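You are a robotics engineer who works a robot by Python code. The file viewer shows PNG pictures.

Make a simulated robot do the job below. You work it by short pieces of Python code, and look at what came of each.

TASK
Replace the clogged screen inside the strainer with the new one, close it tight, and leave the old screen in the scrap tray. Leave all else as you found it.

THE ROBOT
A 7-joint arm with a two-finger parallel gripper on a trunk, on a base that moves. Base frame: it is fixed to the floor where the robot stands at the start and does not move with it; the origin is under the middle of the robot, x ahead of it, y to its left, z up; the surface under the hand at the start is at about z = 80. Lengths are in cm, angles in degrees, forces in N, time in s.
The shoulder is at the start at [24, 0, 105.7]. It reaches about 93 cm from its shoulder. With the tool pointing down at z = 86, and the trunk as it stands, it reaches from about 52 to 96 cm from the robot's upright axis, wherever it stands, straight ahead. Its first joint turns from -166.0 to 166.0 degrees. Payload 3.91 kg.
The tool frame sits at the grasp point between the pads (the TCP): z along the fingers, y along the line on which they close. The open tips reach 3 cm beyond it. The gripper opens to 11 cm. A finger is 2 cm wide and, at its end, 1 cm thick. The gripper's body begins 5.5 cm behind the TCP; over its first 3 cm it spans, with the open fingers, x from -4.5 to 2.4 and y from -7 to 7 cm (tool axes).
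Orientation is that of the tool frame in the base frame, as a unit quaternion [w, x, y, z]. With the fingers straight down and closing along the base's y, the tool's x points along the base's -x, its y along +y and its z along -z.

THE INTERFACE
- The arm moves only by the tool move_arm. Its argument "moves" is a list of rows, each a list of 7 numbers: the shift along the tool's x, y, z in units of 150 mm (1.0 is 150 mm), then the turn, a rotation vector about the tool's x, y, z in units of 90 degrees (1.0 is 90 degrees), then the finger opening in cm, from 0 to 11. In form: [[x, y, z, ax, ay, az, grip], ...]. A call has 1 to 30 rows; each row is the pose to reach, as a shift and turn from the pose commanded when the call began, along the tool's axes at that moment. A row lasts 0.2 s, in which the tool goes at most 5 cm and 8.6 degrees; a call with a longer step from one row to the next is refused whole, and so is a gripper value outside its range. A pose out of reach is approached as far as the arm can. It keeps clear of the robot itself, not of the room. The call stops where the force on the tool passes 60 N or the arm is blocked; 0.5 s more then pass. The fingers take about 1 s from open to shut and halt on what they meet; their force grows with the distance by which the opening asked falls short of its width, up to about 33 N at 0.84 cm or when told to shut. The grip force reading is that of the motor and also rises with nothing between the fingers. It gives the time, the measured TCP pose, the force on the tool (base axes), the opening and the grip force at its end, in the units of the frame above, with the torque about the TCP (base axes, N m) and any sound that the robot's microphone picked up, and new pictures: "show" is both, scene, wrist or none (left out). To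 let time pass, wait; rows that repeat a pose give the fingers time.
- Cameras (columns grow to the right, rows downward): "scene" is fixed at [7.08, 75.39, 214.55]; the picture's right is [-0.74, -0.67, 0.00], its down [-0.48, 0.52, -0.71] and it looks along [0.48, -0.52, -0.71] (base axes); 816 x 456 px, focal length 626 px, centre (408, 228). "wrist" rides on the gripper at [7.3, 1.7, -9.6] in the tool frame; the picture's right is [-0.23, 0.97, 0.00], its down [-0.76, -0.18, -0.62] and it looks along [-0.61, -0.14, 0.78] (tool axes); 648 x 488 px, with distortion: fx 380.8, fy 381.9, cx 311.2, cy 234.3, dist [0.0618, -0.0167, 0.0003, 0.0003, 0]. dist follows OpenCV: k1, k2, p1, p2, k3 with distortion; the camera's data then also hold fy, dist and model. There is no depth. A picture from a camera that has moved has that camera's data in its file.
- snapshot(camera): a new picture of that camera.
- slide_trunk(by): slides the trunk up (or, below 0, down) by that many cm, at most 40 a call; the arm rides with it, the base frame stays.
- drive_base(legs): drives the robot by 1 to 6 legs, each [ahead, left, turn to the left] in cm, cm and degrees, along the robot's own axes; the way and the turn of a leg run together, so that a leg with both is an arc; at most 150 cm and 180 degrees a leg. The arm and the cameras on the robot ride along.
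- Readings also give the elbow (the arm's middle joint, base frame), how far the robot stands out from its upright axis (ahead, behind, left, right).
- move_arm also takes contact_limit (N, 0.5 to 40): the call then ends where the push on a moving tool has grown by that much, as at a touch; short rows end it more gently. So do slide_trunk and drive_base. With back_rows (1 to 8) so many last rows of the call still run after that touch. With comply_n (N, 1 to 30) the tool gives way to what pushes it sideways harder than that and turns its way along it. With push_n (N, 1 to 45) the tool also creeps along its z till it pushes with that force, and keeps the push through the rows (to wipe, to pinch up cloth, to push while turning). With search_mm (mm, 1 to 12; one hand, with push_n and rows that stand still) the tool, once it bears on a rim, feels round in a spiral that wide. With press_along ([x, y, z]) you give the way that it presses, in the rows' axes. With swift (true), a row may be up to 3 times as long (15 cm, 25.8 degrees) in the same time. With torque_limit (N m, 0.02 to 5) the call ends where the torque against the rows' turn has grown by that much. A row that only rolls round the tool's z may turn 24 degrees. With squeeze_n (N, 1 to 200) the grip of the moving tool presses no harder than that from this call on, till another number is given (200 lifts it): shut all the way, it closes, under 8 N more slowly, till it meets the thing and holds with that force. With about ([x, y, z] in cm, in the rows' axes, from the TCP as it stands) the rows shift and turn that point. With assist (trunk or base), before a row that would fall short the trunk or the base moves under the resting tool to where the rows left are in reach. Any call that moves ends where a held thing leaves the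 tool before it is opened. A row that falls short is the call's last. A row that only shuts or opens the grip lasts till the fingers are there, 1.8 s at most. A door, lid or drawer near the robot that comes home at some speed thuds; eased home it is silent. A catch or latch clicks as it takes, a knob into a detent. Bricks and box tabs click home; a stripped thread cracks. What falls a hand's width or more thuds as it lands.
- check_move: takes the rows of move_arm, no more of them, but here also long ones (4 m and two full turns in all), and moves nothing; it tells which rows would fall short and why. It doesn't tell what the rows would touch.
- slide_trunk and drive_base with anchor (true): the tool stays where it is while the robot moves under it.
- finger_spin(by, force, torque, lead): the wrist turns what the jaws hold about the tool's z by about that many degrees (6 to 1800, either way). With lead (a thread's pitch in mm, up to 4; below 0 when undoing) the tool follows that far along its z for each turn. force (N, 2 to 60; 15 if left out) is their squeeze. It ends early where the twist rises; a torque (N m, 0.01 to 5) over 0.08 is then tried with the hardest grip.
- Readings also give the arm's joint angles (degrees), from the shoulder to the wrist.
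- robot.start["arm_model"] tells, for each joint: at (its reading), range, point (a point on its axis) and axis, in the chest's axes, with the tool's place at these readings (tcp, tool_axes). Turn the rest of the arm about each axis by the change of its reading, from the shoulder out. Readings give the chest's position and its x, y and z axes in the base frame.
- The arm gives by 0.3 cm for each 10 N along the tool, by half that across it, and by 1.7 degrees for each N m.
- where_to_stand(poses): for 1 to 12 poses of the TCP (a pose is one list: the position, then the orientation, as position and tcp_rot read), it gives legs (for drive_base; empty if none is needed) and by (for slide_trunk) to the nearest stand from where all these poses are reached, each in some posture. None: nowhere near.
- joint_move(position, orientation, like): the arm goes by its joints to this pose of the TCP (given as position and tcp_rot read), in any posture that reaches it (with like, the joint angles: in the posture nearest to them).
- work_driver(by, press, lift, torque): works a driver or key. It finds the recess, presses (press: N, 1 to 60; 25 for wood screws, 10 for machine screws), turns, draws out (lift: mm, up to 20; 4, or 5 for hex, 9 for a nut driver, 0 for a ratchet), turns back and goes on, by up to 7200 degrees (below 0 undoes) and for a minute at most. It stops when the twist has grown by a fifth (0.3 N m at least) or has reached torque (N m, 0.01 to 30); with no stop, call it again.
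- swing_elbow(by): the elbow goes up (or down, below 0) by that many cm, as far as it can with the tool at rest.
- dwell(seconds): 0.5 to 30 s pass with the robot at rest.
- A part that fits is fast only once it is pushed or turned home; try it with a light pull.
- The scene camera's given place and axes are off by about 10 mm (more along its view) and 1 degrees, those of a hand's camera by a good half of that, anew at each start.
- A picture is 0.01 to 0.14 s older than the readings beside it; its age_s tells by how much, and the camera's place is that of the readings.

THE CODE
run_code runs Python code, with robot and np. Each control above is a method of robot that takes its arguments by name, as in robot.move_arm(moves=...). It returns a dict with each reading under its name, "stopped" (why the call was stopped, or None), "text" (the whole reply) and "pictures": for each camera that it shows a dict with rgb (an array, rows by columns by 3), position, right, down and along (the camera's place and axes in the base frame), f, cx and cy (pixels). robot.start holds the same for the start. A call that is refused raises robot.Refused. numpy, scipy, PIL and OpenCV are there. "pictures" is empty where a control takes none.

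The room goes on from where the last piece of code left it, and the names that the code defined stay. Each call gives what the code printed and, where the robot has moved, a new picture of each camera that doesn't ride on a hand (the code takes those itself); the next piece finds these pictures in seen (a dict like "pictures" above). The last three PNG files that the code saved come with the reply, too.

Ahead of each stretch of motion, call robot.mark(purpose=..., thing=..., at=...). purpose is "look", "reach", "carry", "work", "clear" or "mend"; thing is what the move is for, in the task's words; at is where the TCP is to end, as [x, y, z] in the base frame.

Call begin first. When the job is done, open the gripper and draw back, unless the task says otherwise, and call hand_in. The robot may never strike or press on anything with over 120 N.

Request:
begin()

```text
The code runs in /workdir/runs/start0.
time: 0.0
position: [55.53, 4.47, 119.98]
tcp_rot: [0.0, -0.001, 1.0, 0.0]
force: [-0.2, 0.3, 0.7]
ft_torque: [0.01, 0.02, -0.01]
finger_gap: 10.96
gripper_force: 0.1
joint angles: [57.9, 116.4, -48.7, 110.0, -47.4, 113.8, -108.4]
elbow: [42.91, -25.17, 123.57]
trunk travel left (down, up): [-57.2, 11.0]
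robot x, y, heading: [-0.05, 0.12, -0.2]
stands out: [60.0, 34.0, 34.0, 34.0]
chest position: [14.01, 0.07, 105.64]
chest axes: [[1.0, 0.0, 0.0], [0.0, 1.0, 0.0], [0.0, 0.0, 1.0]]
at 0 s; pictures: scene
```

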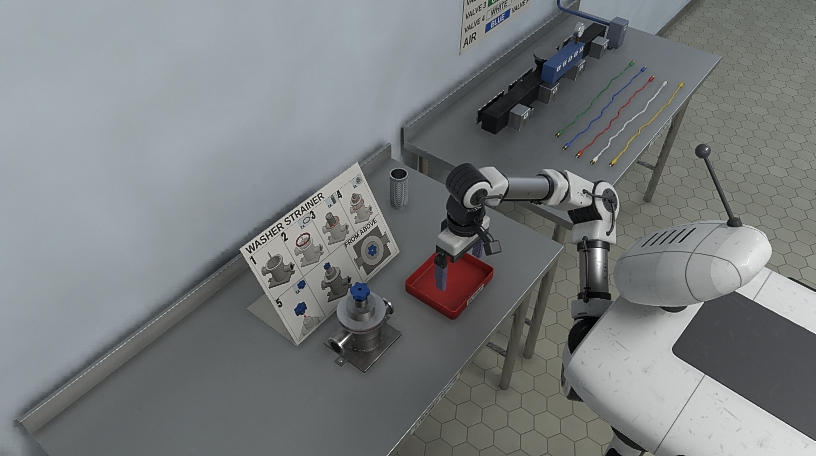

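```python
from PIL import Image
import cv2, json
print({k:v for k,v in robot.start.items() if k not in('pictures',)})
s=robot.snapshot(camera='scene')['pictures']['scene']
w=robot.snapshot(camera='wrist')['pictures']['wrist']
print({k:v for k,v in s.items() if k!='rgb'});print({k:v for k,v in w.items() if k!='rgb'})
def crop(p,box,k,name):
    im=Image.fromarray(p['rgb']).crop(box); im=im.resize((int(im.width*k),int(im.height*k)),Image.LANCZOS); im.save(name)
crop(s,(230,150,420,350),6,'a.png')
crop(s,(310,230,510,390),6,'b.png')
crop(w,(0,0,648,488),2,'c.png')
S0=s;W0=w
```

```text
{'stopped': None, 'text': 'time: 0.0\nposition: [55.53, 4.47, 119.98]\ntcp_rot: [0.0, -0.001, 1.0, 0.0]\nforce: [-0.2, 0.3, 0.7]\nft_torque: [0.01, 0.02, -0.01]\nfinger_gap: 10.96\ngripper_force: 0.1\njoint angles: [57.9, 116.4, -48.7, 110.0, -47.4, 113.8, -108.4]\nelbow: [42.91, -25.17, 123.57]\ntrunk travel left (down, up): [-57.2, 11.0]\nrobot x, y, heading: [-0.05, 0.12, -0.2]\nstands out: [60.0, 34.0, 34.0, 34.0]\nchest position: [14.01, 0.07, 105.64]\nchest axes: [[1.0, 0.0, 0.0], [0.0, 1.0, 0.0], [0.0, 0.0, 1.0]]', 'time': 0.0, 'position': [55.53, 4.47, 119.98], 'tcp_rot': [0.0, -0.001, 1.0, 0.0], 'force': [-0.2, 0.3, 0.7], 'ft_torque': [0.01, 0.02, -0.01], 'finger_gap': 10.96, 'gripper_force': 0.1, 'joint angles': [57.9, 116.4, -48.7, 110.0, -47.4, 113.8, -108.4], 'elbow': [42.91, -25.17, 123.57], 'trunk travel left (down, up)': [-57.2, 11.0], 'robot x, y, heading': [-0.05, 0.12, -0.2], 'stands out': [60.0, 34.0, 34.0, 34.0], 'chest position': [14.01, 0.07, 105.64], 'chest axes': [[1.0, 0.0, 0.0], [0.0, 1.0, 0.0], [0.0, 0.0, 1.0]], 'arm_model': {'at': [57.93, 116.37, -48.72, 110.04, -47.38, 113.75, -108.4], 'range': [[-164.0, 164.0], [-66.0, 124.0], [-147.0, 147.0], [2.0, 147.0], [-164.0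, 164.0], [-115.0, 115.0], [-172.0, 172.0]], 'point': [[10.0, 0.0, 10.0], [10.0, 0.0, 0.0], [15.14, -8.2, 4.8], [28.82, -25.05, 18.07], [34.31, -16.78, 24.9], [41.39, 4.47, 34.77], [41.39, 4.48, 27.77]], 'axis': [[0.0, 0.0, -1.0], [-0.8474, -0.5309, 0.0], [0.4757, -0.7593, 0.4441], [-0.7363, -0.0674, 0.6733], [0.2891, 0.8683, 0.4031], [-0.9488, 0.316, -0.0002], [0.0003, 0.0003, -1.0]], 'slides': [False, False, False, False, False, False, False], 'tcp': [41.39, 4.48, 14.27], 'tool_axes': [[-1.0, 0.0004, -0.0003], [0.0004, 1.0, 0.0003], [0.0003, 0.0003, -1.0]]}}
{'position': array([  7.08,  75.39, 214.55]), 'right': array([-0.738 , -0.6748,  0.    ]), 'down': array([-0.4765,  0.5211, -0.7081]), 'along': array([ 0.4779, -0.5226, -0.7061]), 'f': 626.4, 'cx': 408.0, 'cy': 228.0, 'age_s': 0.072}
{'position': array([ 48.04,   6.04, 129.45]), 'right': array([0.2284, 0.9736, 0.0012]), 'down': array([ 0.761 , -0.1792,  0.6235]), 'along': array([ 0.6072, -0.1415, -0.7818]), 'f': 380.8, 'cx': 311.2, 'cy': 234.3, 'fy': 381.9, 'dist': array([ 0.0618, -0.0167,  0.0003,  0.0003,  0.    ]), 'model': 'radial', 'age_s': 0.088}
at 0 s; pictures: a.png, b.png, c.png
```

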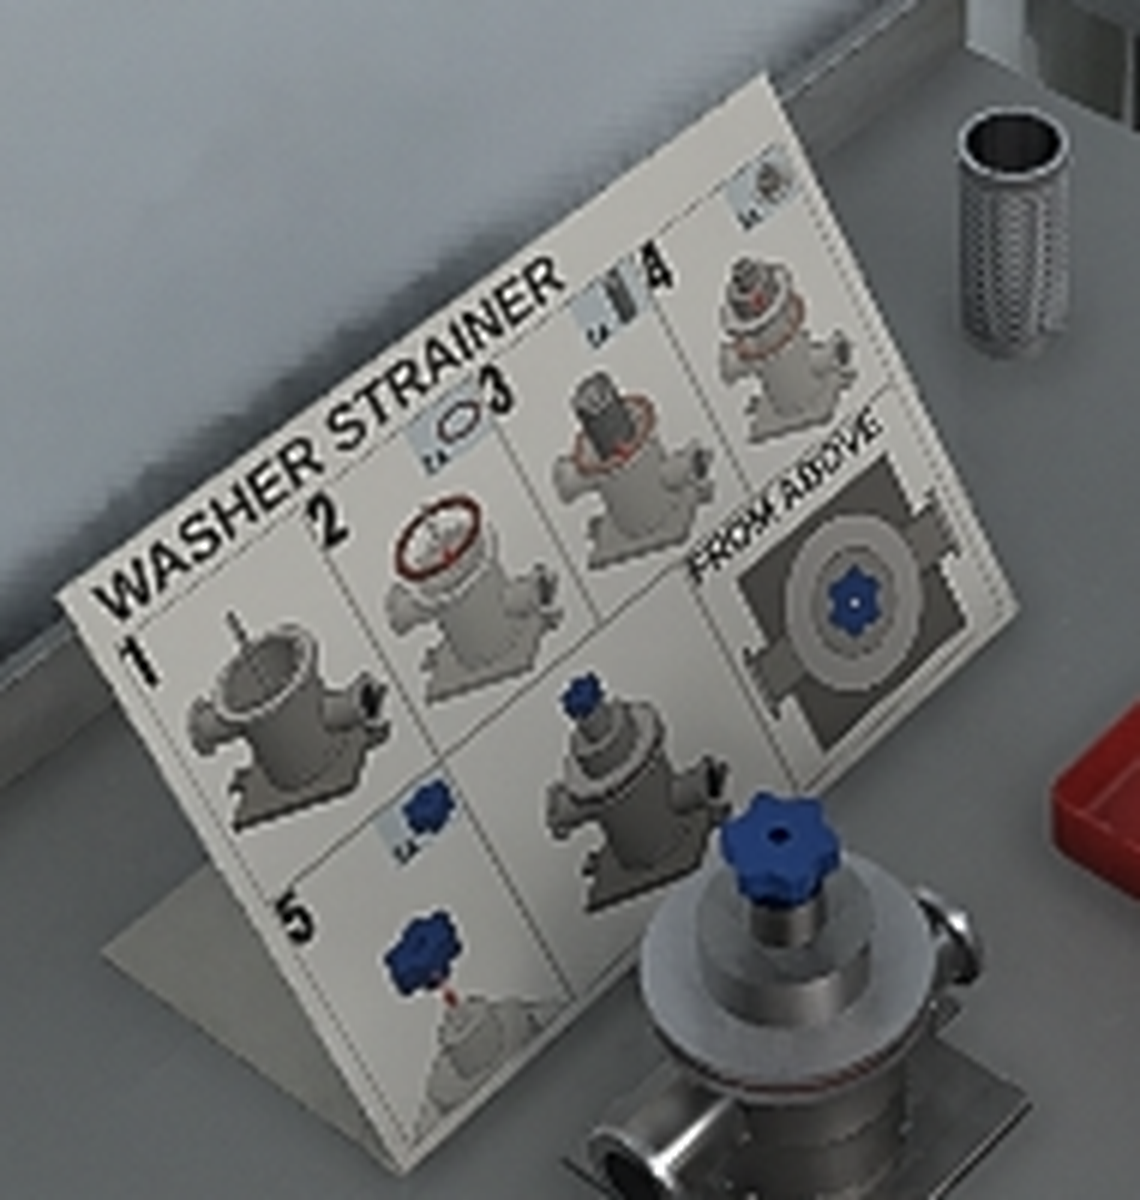

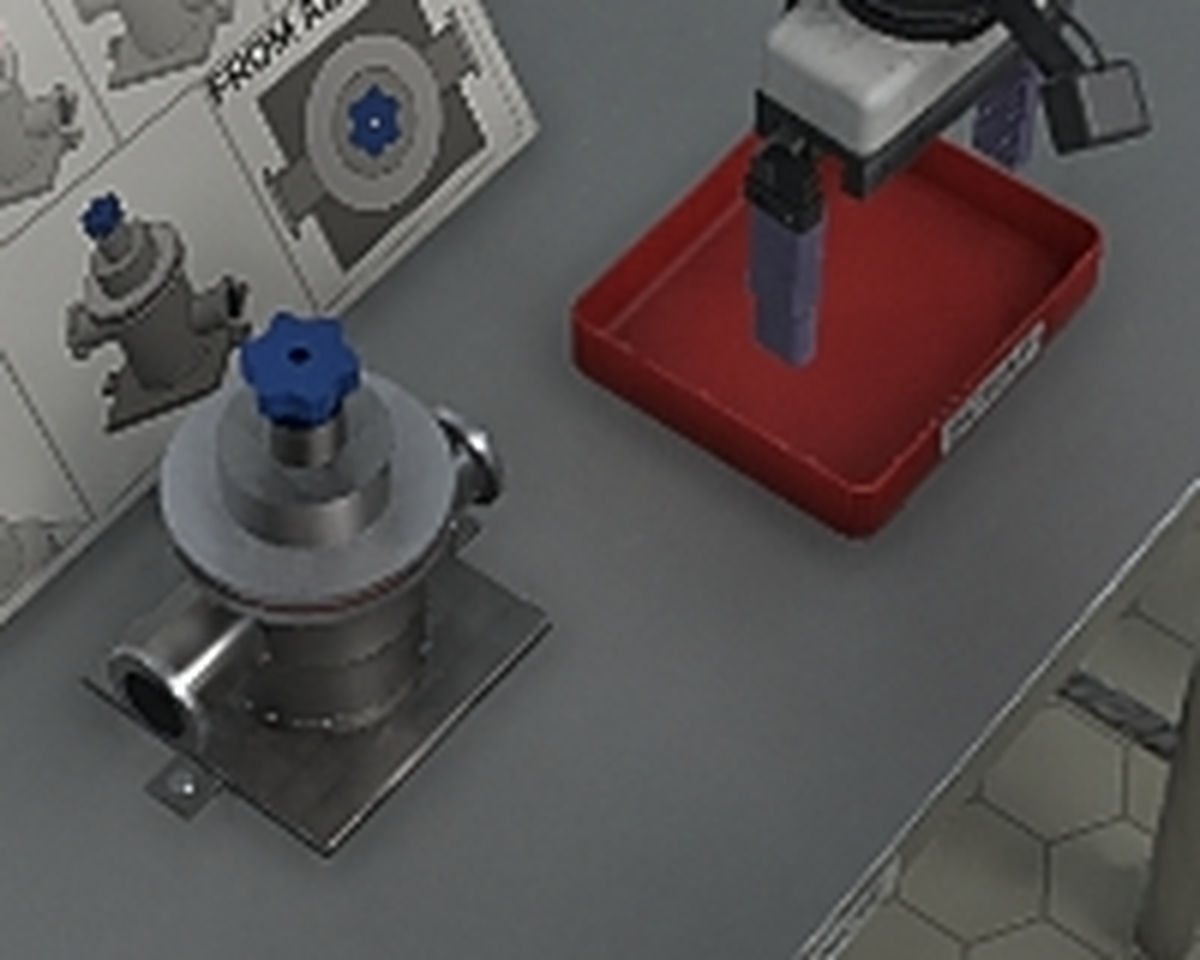

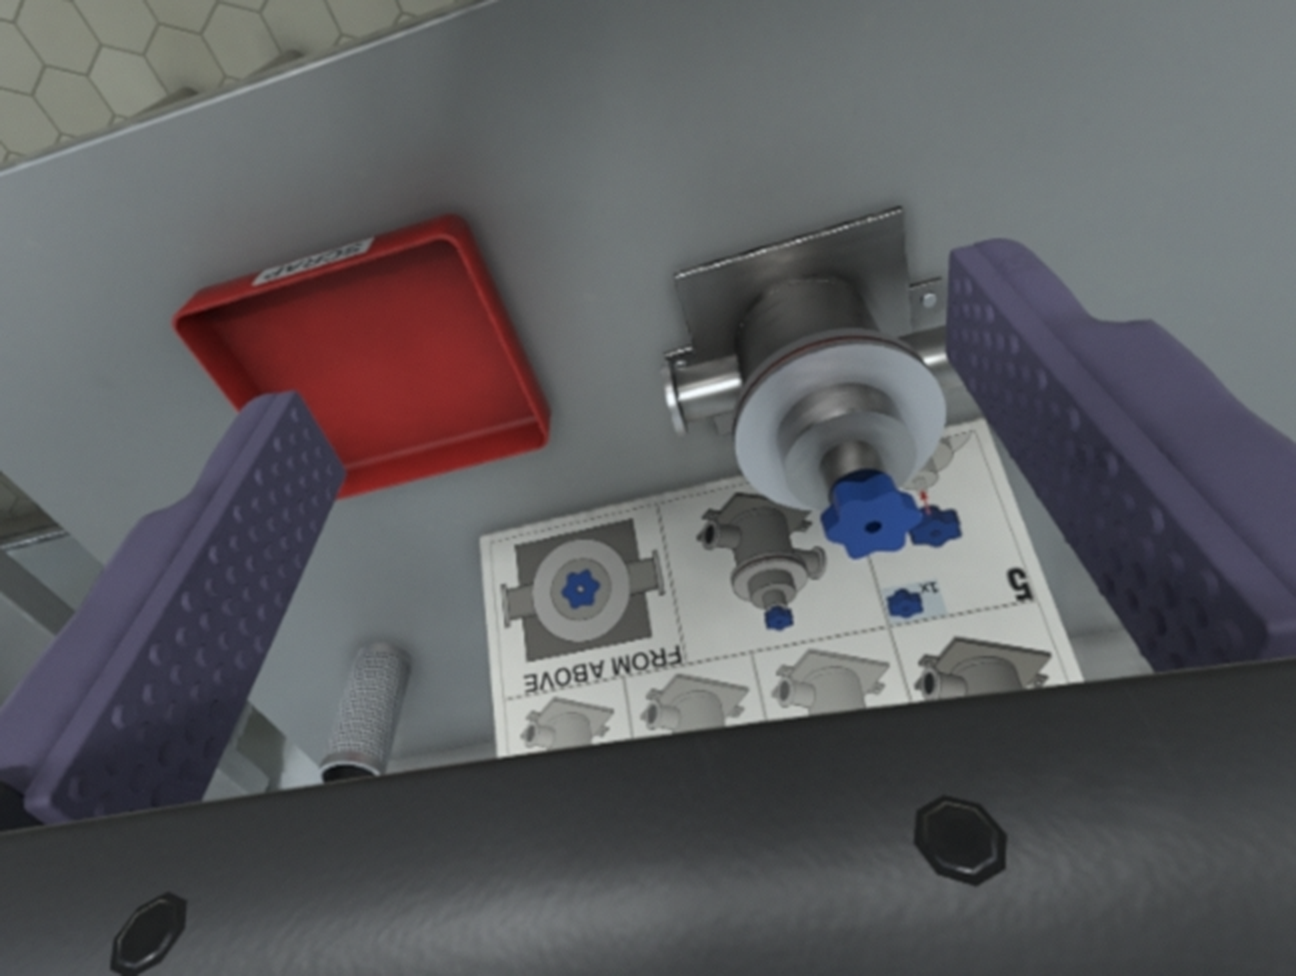

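```python
from scipy.spatial.transform import Rotation as Rot
def ray(p,u,v):
    if 'dist' in p:
        K=np.array([[p['f'],0,p['cx']],[0,p['fy'],p['cy']],[0,0,1]])
        x,y=cv2.undistortPoints(np.array([[[u,v]]],float),K,np.array(p['dist']))[0,0]
    else: x,y=(u-p['cx'])/p['f'],(v-p['cy'])/p['f']
    d=np.array(p['along'])+x*np.array(p['right'])+y*np.array(p['down'])
    return np.array(p['position'],float),d/np.linalg.norm(d)
def onz(p,u,v,z):
    o,d=ray(p,u,v); return o+d*(z-o[2])/d[2]
def proj(p,P):
    P=np.atleast_2d(np.array(P,float))-p['position']
    X=np.stack([P@p['right'],P@p['down'],P@p['along']],1)
    K=np.array([[p['f'],0,p['cx']],[0,p.get('fy',p['f']),p['cy']],[0,0,1]])
    return cv2.projectPoints(X,np.zeros(3),np.zeros(3),K,np.array(p.get('dist',np.zeros(5))))[0][:,0]
def tri(*obs):
    A=np.zeros((3,3));b=np.zeros(3);rs=[]
    for p,u,v in obs:
        o,d=ray(p,u,v);M=np.eye(3)-np.outer(d,d);A+=M;b+=M@o;rs.append((o,M))
    P=np.linalg.solve(A,b);return P.round(2),[round(float(np.linalg.norm(M@(P-o))),2) for o,M in rs]
print('knob',tri((S0,310+298/6,230+354/6),(W0,873/2,526/2)))
print('plate corner1',tri((S0,310+327/6,230+853/6),(W0,901/2,210/2)))
print('plate corner2',tri((S0,310+550/6,230+620/6),(W0,676/2,276/2)))
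print('bolt',tri((S0,310+186/6,230+786/6),(W0,929/2,299/2)))
print('screen top',tri((S0,230+1013/6,150+143/6),(W0,352/2,772/2)))
print('tray corner',tri((S0,310+862/6,230+490/6),(W0,458/2,234/2)))
print('tray corner',tri((S0,310+1100/6,230+235/6),(W0,176/2,320/2)))
print('tray corner',tri((S0,310+574/6,230+310/6),(W0,546/2,442/2)))
print('placard corner',tri((S0,230+1018/6,150+607/6),(W0,481/2,536/2)))
print('placard corner',tri((S0,230+402/6,150+1175/6),(W0,985/2,420/2)))
crop(W0,(320,90,500,300),6,'a.png')
crop(S0,(330,270,400,380),10,'b.png')
crop(S0,(240,150,410,280),8,'c.png')
```

```text
knob (array([79.74, 12.83, 98.49]), [0.44, 0.44])
plate corner1 (array([71.4 , 19.98, 78.92]), [1.03, 1.03])
plate corner2 (array([73.1 ,  4.53, 77.64]), [1.09, 1.09])
bolt (array([78.26, 21.8 , 78.93]), [0.87, 0.87])
screen top (array([111.77, -35.74,  87.45]), [0.92, 0.92])
tray corner (array([65.35, -8.02, 82.  ]), [1.39, 1.39])
tray corner (array([ 56.05,  -8.37, 107.91]), [1.28, 1.28])
tray corner (array([85.24, -9.46, 77.  ]), [0.68, 0.68])
placard corner (array([ 98.95, -21.22,  71.13]), [0.21, 0.21])
placard corner (array([90.26, 26.31, 78.65]), [0.75, 0.75])
at 0 s; pictures: a.png, b.png, c.png
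```

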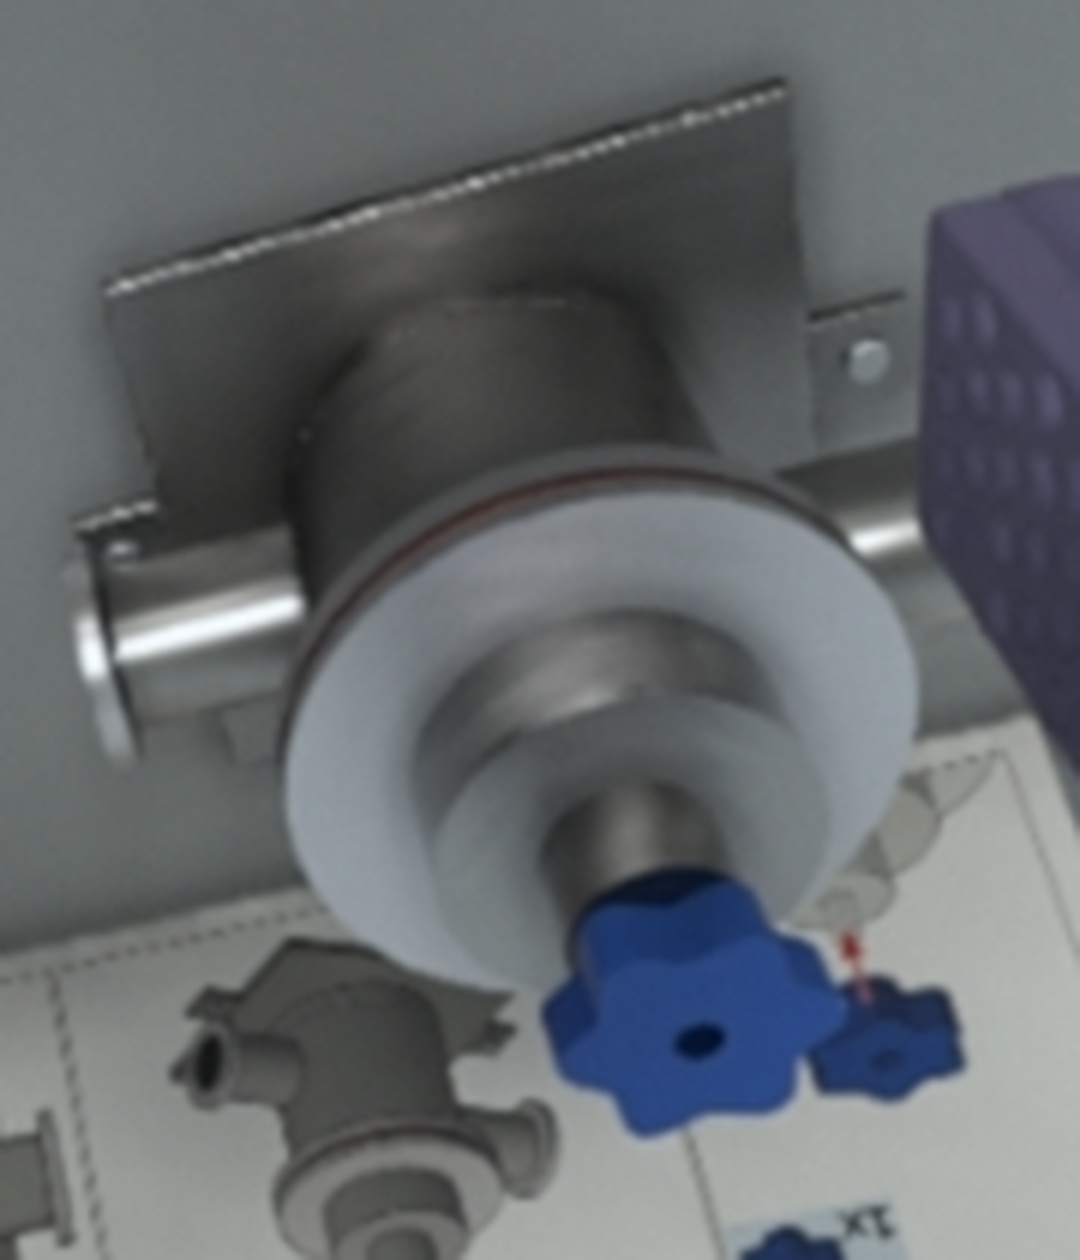

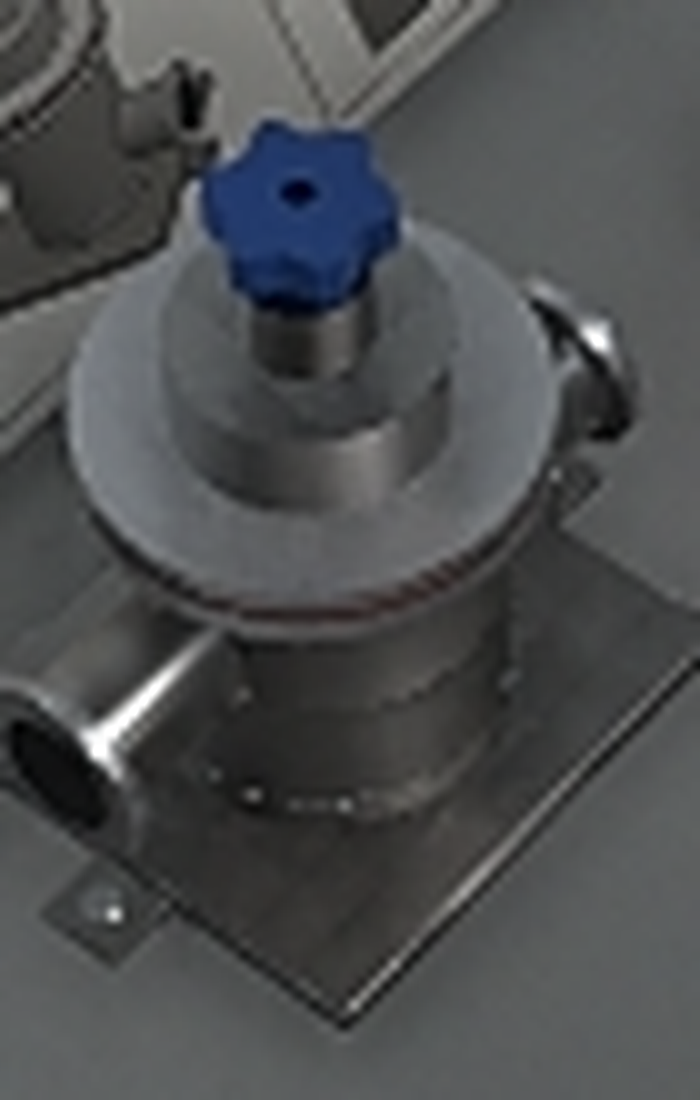

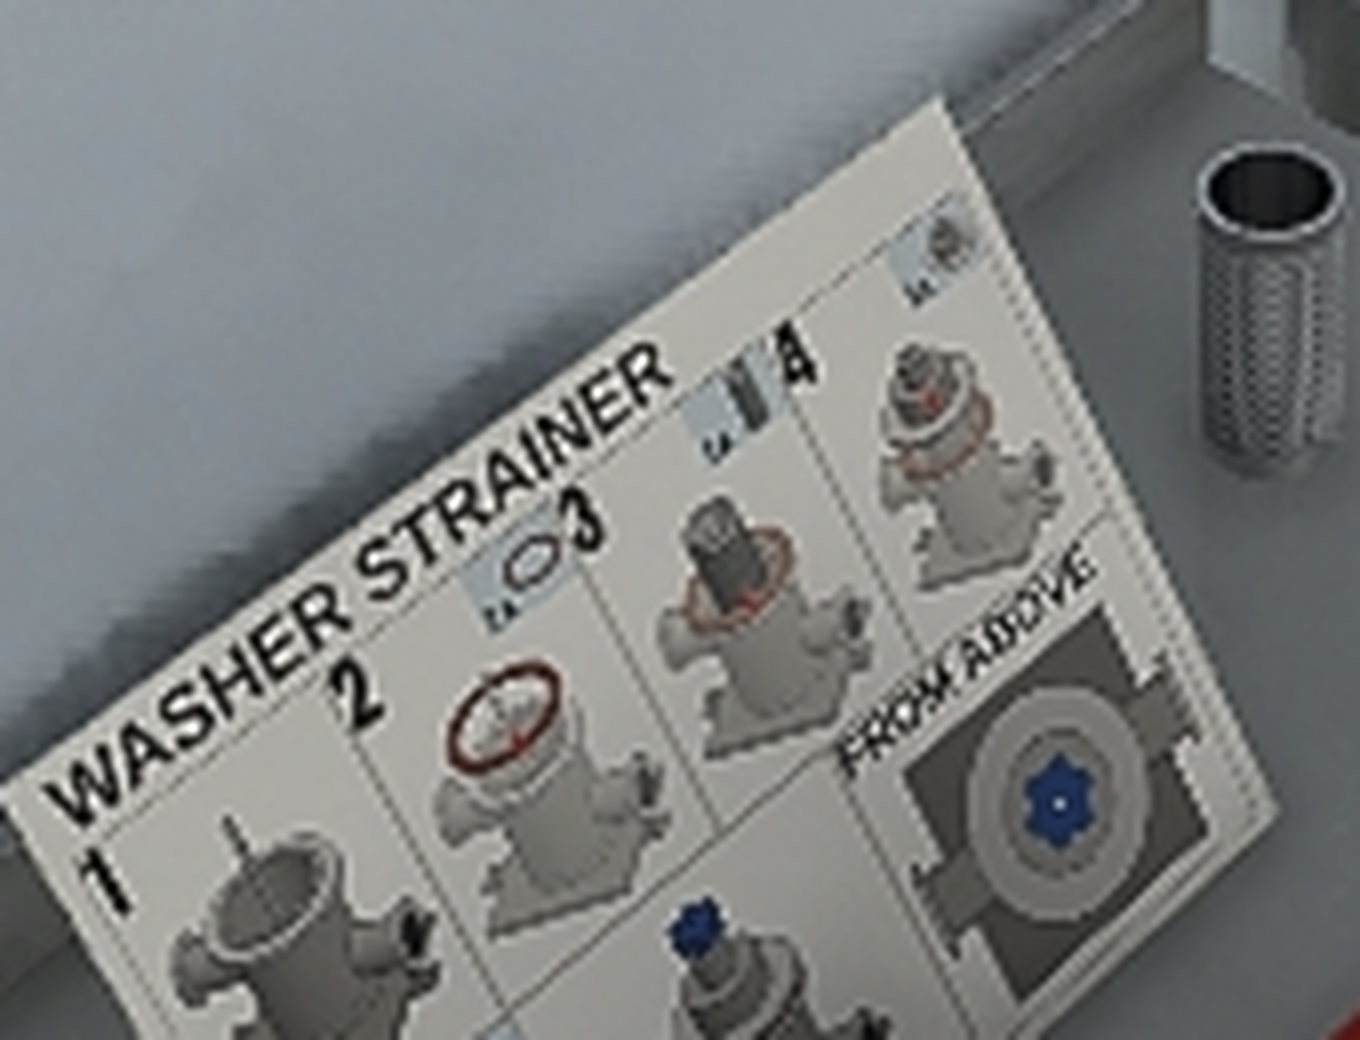

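```python
def both(n,s,w,z): print(n,onz(S0,*s,z).round(1),onz(W0,*w,z).round(1))
both('plate1',(310+327/6,230+850/6),(320+785/6,90+88/6),80.5)
both('plate2',(310+550/6,230+620/6),(320+108/6,90+292/6),80.5)
both('bolt',(310+186/6,230+786/6),(929/2,299/2),80.5)
both('plac R',(230+1018/6,150+607/6),(481/2,536/2),80.2)
both('plac L',(230+402/6,150+1175/6),(985/2,420/2),80.2)
both('screen foot',(230+1013/6,150+325/6),(380/2,663/2),80)
for z in(88,90,92):both('screen top',(230+1013/6,150+143/6),(352/2,772/2),z)
for z in(98,99,100,101):both('knob',(310+298/6,230+354/6),(873/2,526/2),z)
both('tray',(310+862/6,230+490/6),(458/2,234/2),83)
both('tray',(310+1100/6,230+235/6),(176/2,320/2),83)
both('tray',(310+574/6,230+310/6),(546/2,442/2),83)
for uv in [(563,243),(385,455),(391,158),(28,432)]: print(uv,onz(S0,*uv,80).round(1))
print(proj(S0,[[55.53,4.47+6,117],[55.53,4.47-6,117]]))
q=[0,0,1,0]
print(robot.where_to_stand(poses=[[78,13,99]+q,[78,13,112]+q,[78,13,90]+q,[73,-16,86]+q,[107,-33,89]+q,[66,30,84]+q]))
print(robot.where_to_stand(poses=[[78,13,99]+q,[78,13,112]+q,[78,13,90]+q,[73,-16,86]+q,[66,30,84]+q]))
```

```text
plate1 [71.9 20.4 80.5] [69.5 19.4 80.5]
plate2 [72.9  5.8 80.5] [70.7  4.5 80.5]
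bolt [78.4 22.2 80.5] [76.4 21.2 80.5]
plac R [ 93.3 -15.3  80.2] [ 90.8 -16.8  80.2]
plac L [90.2 26.6 80.2] [88.1 25.7 80.2]
screen foot [107.5 -30.1  80. ] [105.6 -33.   80. ]
screen top [111.1 -34.1  88. ] [111.5 -36.4  88. ]
screen top [109.4 -32.3  90. ] [108.5 -34.4  90. ]
screen top [107.8 -30.6  92. ] [105.4 -32.3  92. ]
knob [80.5 12.3 98. ] [79.6 13.  98. ]
knob [79.9 12.8 99. ] [78.6 12.8 99. ]
knob [ 79.3  13.3 100. ] [ 77.6  12.6 100. ]
knob [ 78.6  13.9 101. ] [ 76.6  12.4 101. ]
tray [66.3 -7.1 83. ] [63.6 -8.1 83. ]
tray [ 67.6 -26.   83. ] [ 65.1 -28.3  83. ]
tray [82.5 -6.2 83. ] [80.3 -7.4 83. ]
(563, 243) [ 59.9 -50.6  80. ]
(385, 455) [53.5 32.2 80. ]
(391, 158) [125.4 -45.3  80. ]
(28, 432) [117.7  83.5  80. ]
[[448.0417596  288.465667  ]
 [484.50192932 255.97599761]]
{'stopped': None, 'text': 'legs: [[22.5, -22.5, 0.0]]\nby: 0.0', 'legs': [[22.5, -22.5, 0.0]], 'by': 0.0, 'pictures': {}}
{'stopped': None, 'text': 'legs: []\nby: 10.0', 'legs': [], 'by': 10.0, 'pictures': {}}
at 0 s; pictures: scene
```

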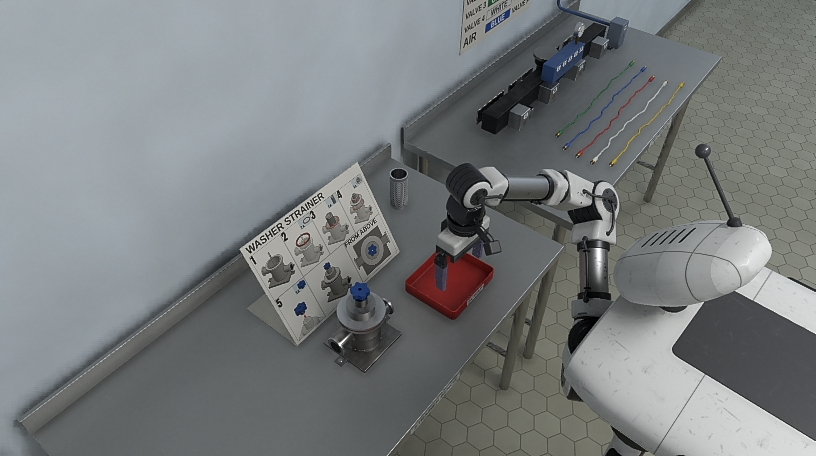

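```python
from scipy.optimize import least_squares, minimize
AM=robot.start['arm_model'];JR=np.array(AM['range']);J0=np.array(AM['at'])
def fk(j):
    R=np.eye(3);t=np.zeros(3);pts=[]
    for i in range(7):
        p=np.array(AM['point'][i]);a=np.array(AM['axis'][i]);a=a/np.linalg.norm(a)
        pts.append(R@p+t)
        Ri=Rot.from_rotvec(a*np.radians(j[i]-J0[i])).as_matrix()
        t=R@(p-Ri@p)+t;R=R@Ri
    return R@np.array(AM['tcp'])+t,R@np.array(AM['tool_axes']).T,np.array(pts)
RD=np.array([[-1,0,0],[0,1,0],[0,0,-1.]])
def Rz(a): return Rot.from_euler('z',a,degrees=True).as_matrix()
def ik(P,R,stand=(0,0,0,0),j0=J0):
    Rb=Rz(stand[2]);c=np.array([stand[0],stand[1],0])+Rb@np.array([14.05,0,105.66+stand[3]])
    Pc=Rb.T@(np.array(P)-c);Rc=Rb.T@R
    def f(j):
        p,r,_=fk(j);return np.r_[p-Pc,Rot.from_matrix(r@Rc.T).as_rotvec()*40,(j-j0)*0.001]
    s=least_squares(f,np.clip(j0,JR[:,0]+.1,JR[:,1]-.1),bounds=(JR[:,0],JR[:,1]))
    return s.x,np.linalg.norm(s.fun[:6]),Rb@fk(s.x)[2][3]+c
T={'knob':[77.5,12.6,101],'over':[77.5,12.6,116],'scr':[77.5,12.6,94],'tray':[73,-17,92],'new':[106,-32,92],'newup':[106,-32,100],'newup2':[96,-30,108],'pk':[66,24,83],'pc':[66,34,86],'pk2':[64,-1,83]}
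for st in [(0,0,0,10),(12,-15,0,0),(12,-15,0,10),(14,-20,0,5),(14,-12,0,5),(15,-15,0,5),(15,-15,0,10)]:
    print(st)
    for n,P in T.items():
        j,e,el=ik(P,RD,st);print('  ',n,j.round(0),round(e,2),el.round(0))
crop(S0,(440,130,816,456),3,'a.png')
```

```text
(0, 0, 0, 10)
   knob [  33.   95.  -87.   92.  -85.   93. -121.] 0.0 [ 56. -16. 119.]
   over [  30.  107.  -77.   83.  -74.  104. -124.] 0.0 [ 55. -14. 127.]
   scr [  33.   90.  -92.   92.  -90.   88. -121.] 0.0 [ 56. -17. 116.]
   tray [  69.   89.  -94.   99.  -91.   86. -149.] 0.0 [ 40. -32. 115.]
   new [  37.   90.  -98.   36.  -90.   76. -172.] 16.75 [ 55. -19. 115.]
   newup [  37.   94.  -94.   37.  -90.   82. -172.] 16.92 [ 55. -19. 118.]
   newup2 [  44.   99.  -86.   45.  -90.   94. -172.] 10.0 [ 52. -22. 121.]
   pk [  23.   80. -100.  104. -102.   83.  -98.] 0.0 [ 58. -11. 109.]
   pc [  8.  82. -96.  93. -98.  84. -94.] 0.0 [ 60.  -1. 111.]
   pk2 [  62.   84. -106.  121. -104.   79. -119.] 0.0 [ 44. -30. 111.]
(12, -15, 0, 0)
   knob [ 18. 106. -80.  99. -73.  97. -97.] 0.0 [ 70. -22. 116.]
   over [  15.  119.  -73.   83.  -62.  108. -103.] 0.0 [ 67. -20. 124.]
   scr [ 18.  99. -85. 102. -80.  93. -95.] 0.0 [ 71. -23. 112.]
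   tray [  68.   95.  -81.  128.  -81.   95. -118.] 0.0 [ 53. -47. 109.]
   new [  33.   95.  -87.   40.  -90.   94. -172.] 2.22 [ 68. -32. 109.]
   newup [  33.  100.  -83.   39.  -90.  101. -172.] 3.13 [ 68. -31. 112.]
   newup2 [  46.  107.  -79.   60.  -80.  108. -162.] 0.0 [ 62. -37. 117.]
   pk [  0.  89. -92. 105. -92.  88. -75.] 0.0 [ 72. -12. 105.]
   pc [-16.  92. -90.  86. -88.  90. -78.] 0.0 [ 70.  -2. 107.]
   pk2 [ 43.  89. -94. 140. -94.  88. -83.] 0.0 [ 65. -37. 105.]
(12, -15, 0, 10)
   knob [ 18.  97. -87. 103. -83.  92. -95.] 0.0 [ 71. -23. 120.]
   over [ 17. 110. -77.  95. -68. 100. -99.] 0.0 [ 69. -22. 129.]
   scr [ 18.  90. -92. 104. -90.  88. -94.] 0.0 [ 71. -23. 116.]
   tray [  68.   90.  -95.  129.  -94.   86. -118.] 0.0 [ 53. -47. 115.]
   new [  33.   88.  -93.   40.  -90.   86. -172.] 2.0 [ 68. -32. 114.]
   newup [  33.   93.  -88.   40.  -90.   93. -172.] 2.09 [ 68. -32. 118.]
   newup2 [  49.  100.  -83.   70.  -83.  100. -159.] 0.0 [ 62. -40. 122.]
   pk [   0.   78.  -98.  102. -104.   85.  -76.] 0.0 [ 71. -12. 108.]
   pc [-16.  82. -95.  84. -98.  85. -79.] 0.0 [ 69.  -2. 110.]
   pk2 [  44.   79. -109.  136. -111.   86.  -85.] 0.0 [ 64. -37. 108.]
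(14, -20, 0, 5)
   knob [ 11. 102. -84.  99. -78.  94. -91.] 0.0 [ 73. -23. 118.]
   over [  9. 115. -77.  86. -65. 104. -96.] 0.0 [ 70. -21. 127.]
   scr [ 11.  95. -88. 101. -85.  91. -90.] 0.0 [ 74. -23. 114.]
   tray [  62.   93.  -88.  133.  -87.   90. -109.] 0.0 [ 58. -50. 112.]
   new [  33.   92.  -90.   46.  -89.   91. -167.] 0.0 [ 70. -37. 112.]
   newup [  31.   98.  -88.   42.  -86.   97. -169.] 0.0 [ 70. -36. 116.]
   newup2 [  48.  103.  -79.   75.  -80.  104. -151.] 0.0 [ 64. -44. 119.]
   pk [ -8.  83. -94.  98. -97.  87. -73.] 0.0 [ 73. -11. 106.]
   pc [-24.  87. -92.  76. -93.  87. -79.] 0.0 [ 69.  -2. 109.]
   pk2 [  33.   82. -100.  137. -103.   89.  -76.] 0.0 [ 70. -37. 105.]
(14, -12, 0, 5)
   knob [ 24. 102. -82. 109. -76.  93. -94.] 0.0 [ 72. -23. 119.]
   over [ 23. 116. -73.  97. -62. 102. -99.] 0.0 [ 69. -21. 127.]
   scr [ 24.  95. -88. 111. -85.  90. -93.] 0.0 [ 72. -23. 114.]
   tray [  75.   92.  -88.  133.  -87.   90. -122.] 0.0 [ 51. -46. 112.]
   new [  39.   91.  -90.   46.  -90.   90. -172.] 1.82 [ 68. -32. 112.]
   newup [  38.   96.  -85.   45.  -90.   97. -172.] 2.3 [ 68. -31. 115.]
   newup2 [  53.  103.  -80.   69.  -81.  104. -161.] 0.0 [ 62. -38. 119.]
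   pk [  4.  83. -96. 112. -99.  88. -72.] 0.0 [ 74. -11. 106.]
   pc [-11.  87. -93.  95. -94.  87. -74.] 0.0 [ 73.  -2. 108.]
   pk2 [  50.   84. -103.  144. -104.   87.  -85.] 0.0 [ 64. -37. 106.]
(15, -15, 0, 5)
   knob [ 19. 102. -83. 107. -76.  93. -91.] 0.0 [ 73. -23. 119.]
   over [ 18. 116. -74.  95. -62. 102. -97.] 0.0 [ 70. -22. 127.]
   scr [ 19.  95. -88. 109. -85.  90. -90.] 0.0 [ 74. -23. 114.]
   tray [  71.   92.  -88.  135.  -87.   90. -116.] 0.0 [ 54. -48. 112.]
   new [  37.   92.  -90.   46.  -89.   91. -171.] 0.0 [ 70. -34. 112.]
   newup [  36.   96.  -84.   44.  -90.   99. -172.] 0.3 [ 70. -33. 115.]
   newup2 [  53.  103.  -79.   75.  -80.  104. -156.] 0.0 [ 63. -41. 119.]
   pk [ -1.  83. -95. 108. -99.  87. -71.] 0.0 [ 75. -11. 106.]
   pc [-16.  87. -93.  90. -93.  87. -74.] 0.0 [ 73.  -2. 108.]
   pk2 [  43.   83. -102.  143. -104.   88.  -79.] 0.0 [ 67. -37. 105.]
(15, -15, 0, 10)
   knob [ 19.  97. -86. 109. -82.  91. -90.] 0.0 [ 74. -23. 120.]
   over [ 19. 112. -77. 100. -66.  99. -94.] 0.0 [ 72. -22. 130.]
   scr [ 19.  90. -92. 109. -91.  88. -90.] 0.0 [ 74. -23. 116.]
   tray [  71.   90.  -96.  135.  -94.   86. -116.] 0.0 [ 54. -48. 115.]
   new [  37.   88.  -92.   45.  -90.   87. -172.] 0.0 [ 70. -34. 114.]
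   newup [  37.   94.  -89.   45.  -88.   93. -172.] 0.0 [ 70. -34. 118.]
   newup2 [  55.   99.  -82.   78.  -83.  100. -155.] 0.0 [ 62. -42. 122.]
   pk [  -1.   77.  -98.  106. -105.   86.  -72.] 0.0 [ 74. -11. 107.]
   pc [-17.  82. -95.  88. -98.  85. -75.] 0.0 [ 72.  -1. 110.]
   pk2 [  44.   78. -110.  140. -113.   87.  -81.] 0.0 [ 66. -37. 107.]
at 0 s; pictures: a.png
```

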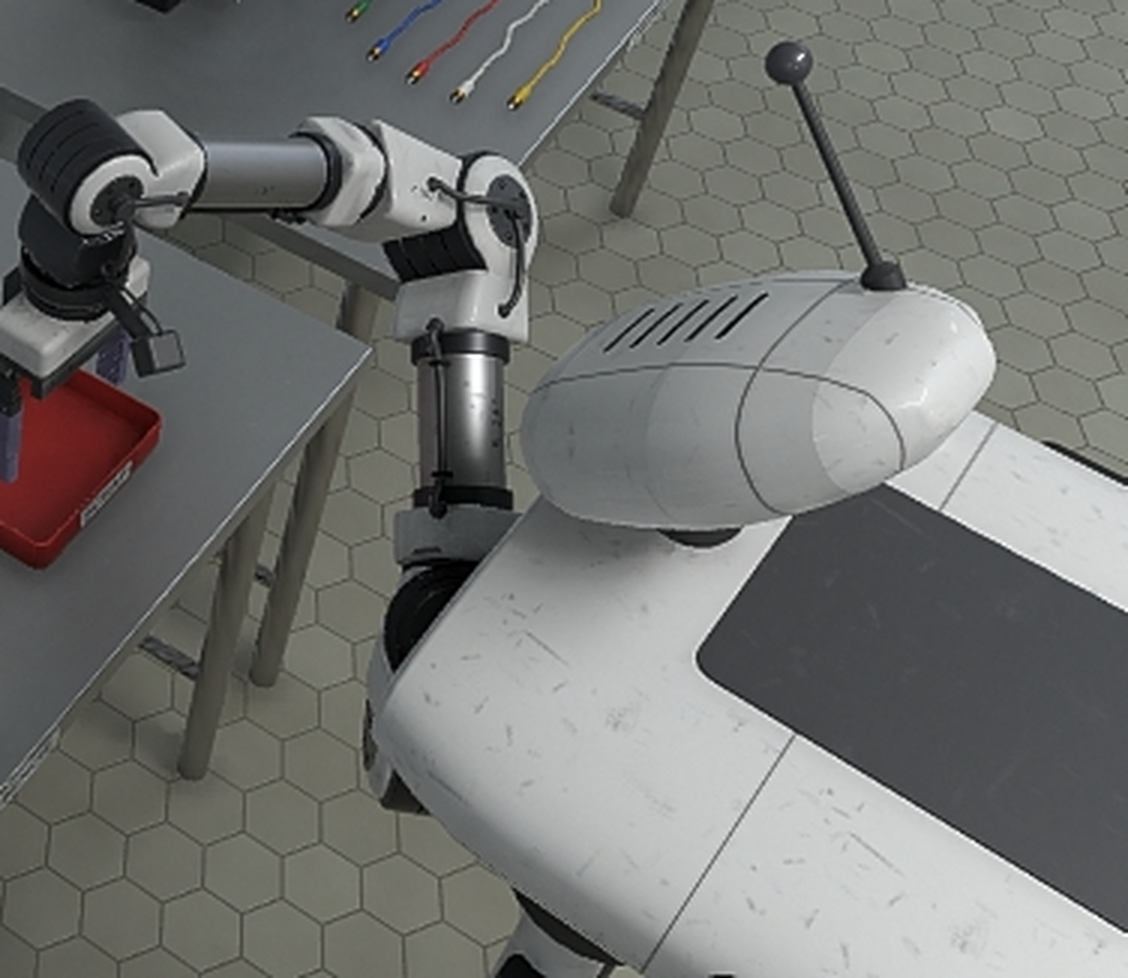

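```python
print('leg foot',onz(S0,503,388,0).round(0),onz(S0,528,357,0).round(0))
robot.mark(purpose='reach',thing='strainer knob',at=[69.5,-13.5,120])
r=robot.drive_base(legs=[[14,-18,0]]);print(r['text'])
W1=robot.snapshot(camera='wrist')['pictures']['wrist'];R1=r
crop(W1,(0,0,648,488),2,'a.png')
```

```text
leg foot [ 66. -44.   0.] [ 67. -62.   0.]
time: 2.1
position: [69.36, -13.19, 119.92]
tcp_rot: [0.0, -0.002, 1.0, 0.0]
force: [0.6, -0.1, -0.1]
ft_torque: [0.0, 0.0, 0.03]
finger_gap: 10.96
gripper_force: 0.0
joint angles: [57.9, 116.4, -48.7, 110.0, -47.4, 113.7, -108.4]
elbow: [56.74, -42.56, 123.9]
trunk travel left (down, up): [-57.2, 11.0]
robot x, y, heading: [13.76, -17.77, 0.1]
stands out: [60.0, 34.0, 34.0, 34.0]
chest position: [27.95, -17.84, 105.71]
chest axes: [[1.0, 0.002, 0.0001], [-0.002, 1.0, -0.0003], [-0.0001, 0.0003, 1.0]]
at 2 s; pictures: scene, a.png
```

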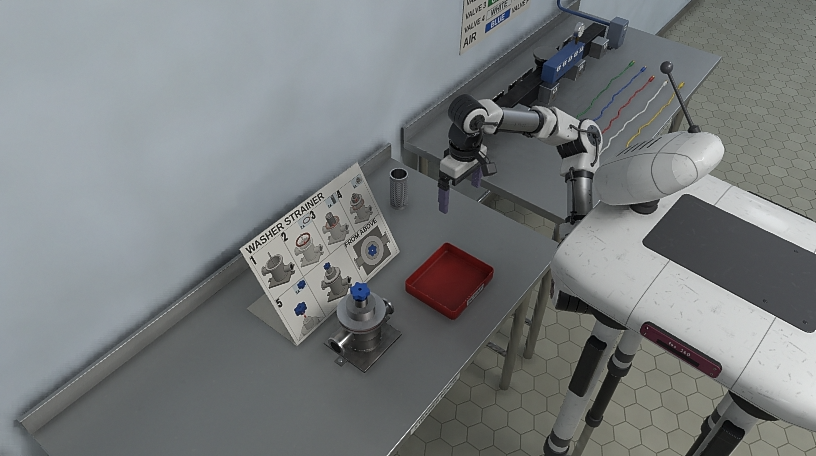

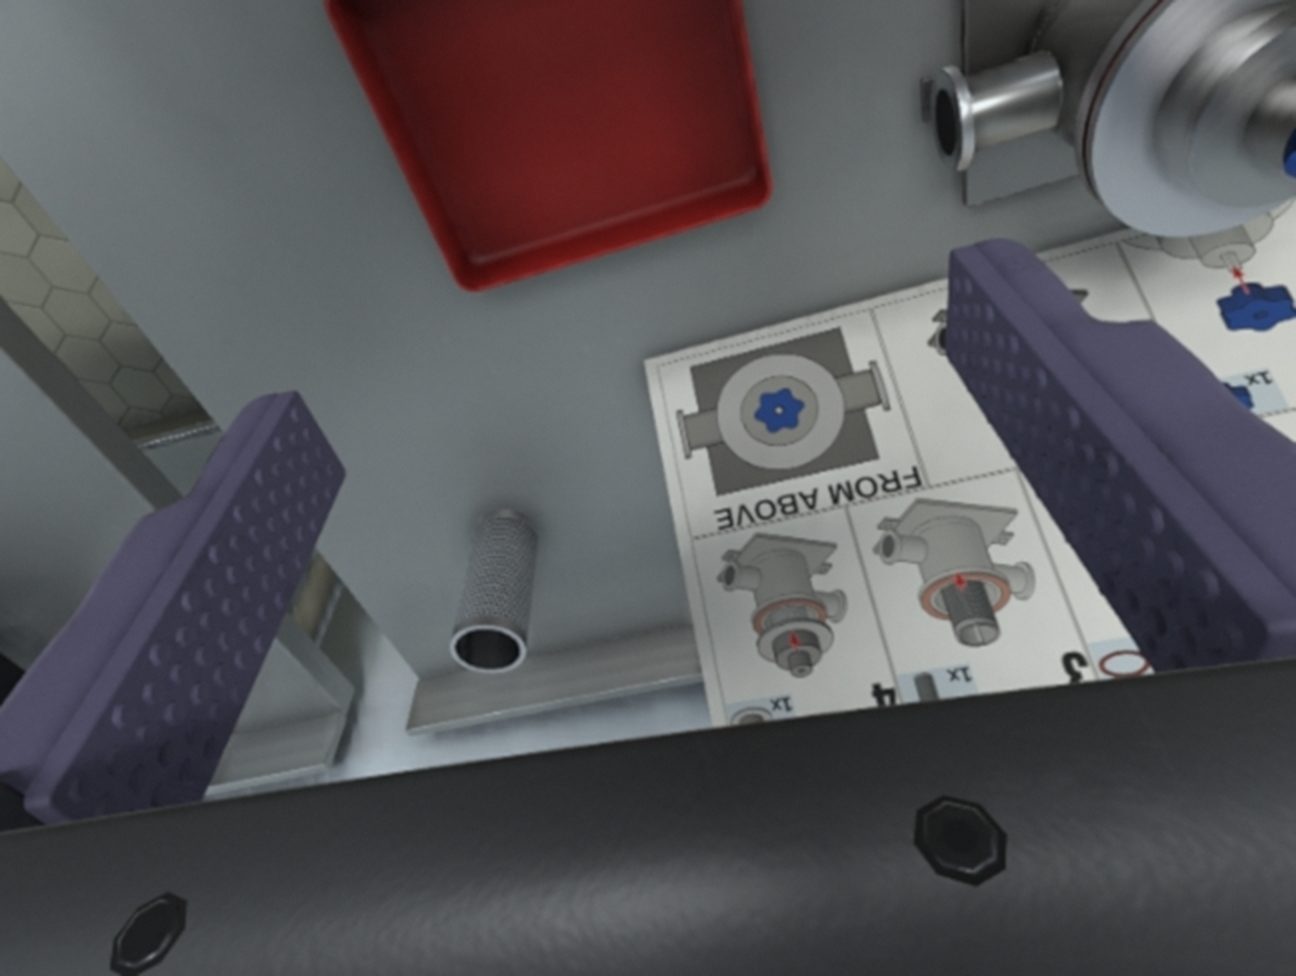

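```python
im=Image.fromarray(W1['rgb']).crop((320,150,600,370)).rotate(180);im.resize((1400,1100),Image.LANCZOS).save('a.png')
crop(W1,(205,240,290,350),10,'b.png')
print('plac R',tri((W0,481/2,536/2),(W1,644/2,359/2)))
print('plac knob',tri((W0,580/2,589/2),(W1,779/2,410/2)))
print('screen top',tri((W0,352/2,772/2),(W1,489/2,647/2)))
print('tray',tri((W0,546/2,442/2),(W1,768/2,198/2)))
print(W1['position'],W1['right'],W1['down'],W1['along'])
crop(W1,(440,0,648,130),6,'c.png')
```

```text
plac R (array([ 90.09, -16.46,  81.02]), [0.04, 0.04])
plac knob (array([92.58, -7.9 , 86.84]), [0.02, 0.02])
screen top (array([105.4 , -32.21,  92.13]), [0.13, 0.13])
tray (array([79.1 , -6.9 , 84.75]), [0.03, 0.03])
[ 62.03 -11.62 129.38] [0.2268 0.9739 0.001 ] [ 0.7613 -0.1778  0.6236] [ 0.6075 -0.1406 -0.7818]
at 2 s; pictures: a.png, b.png, c.png
```

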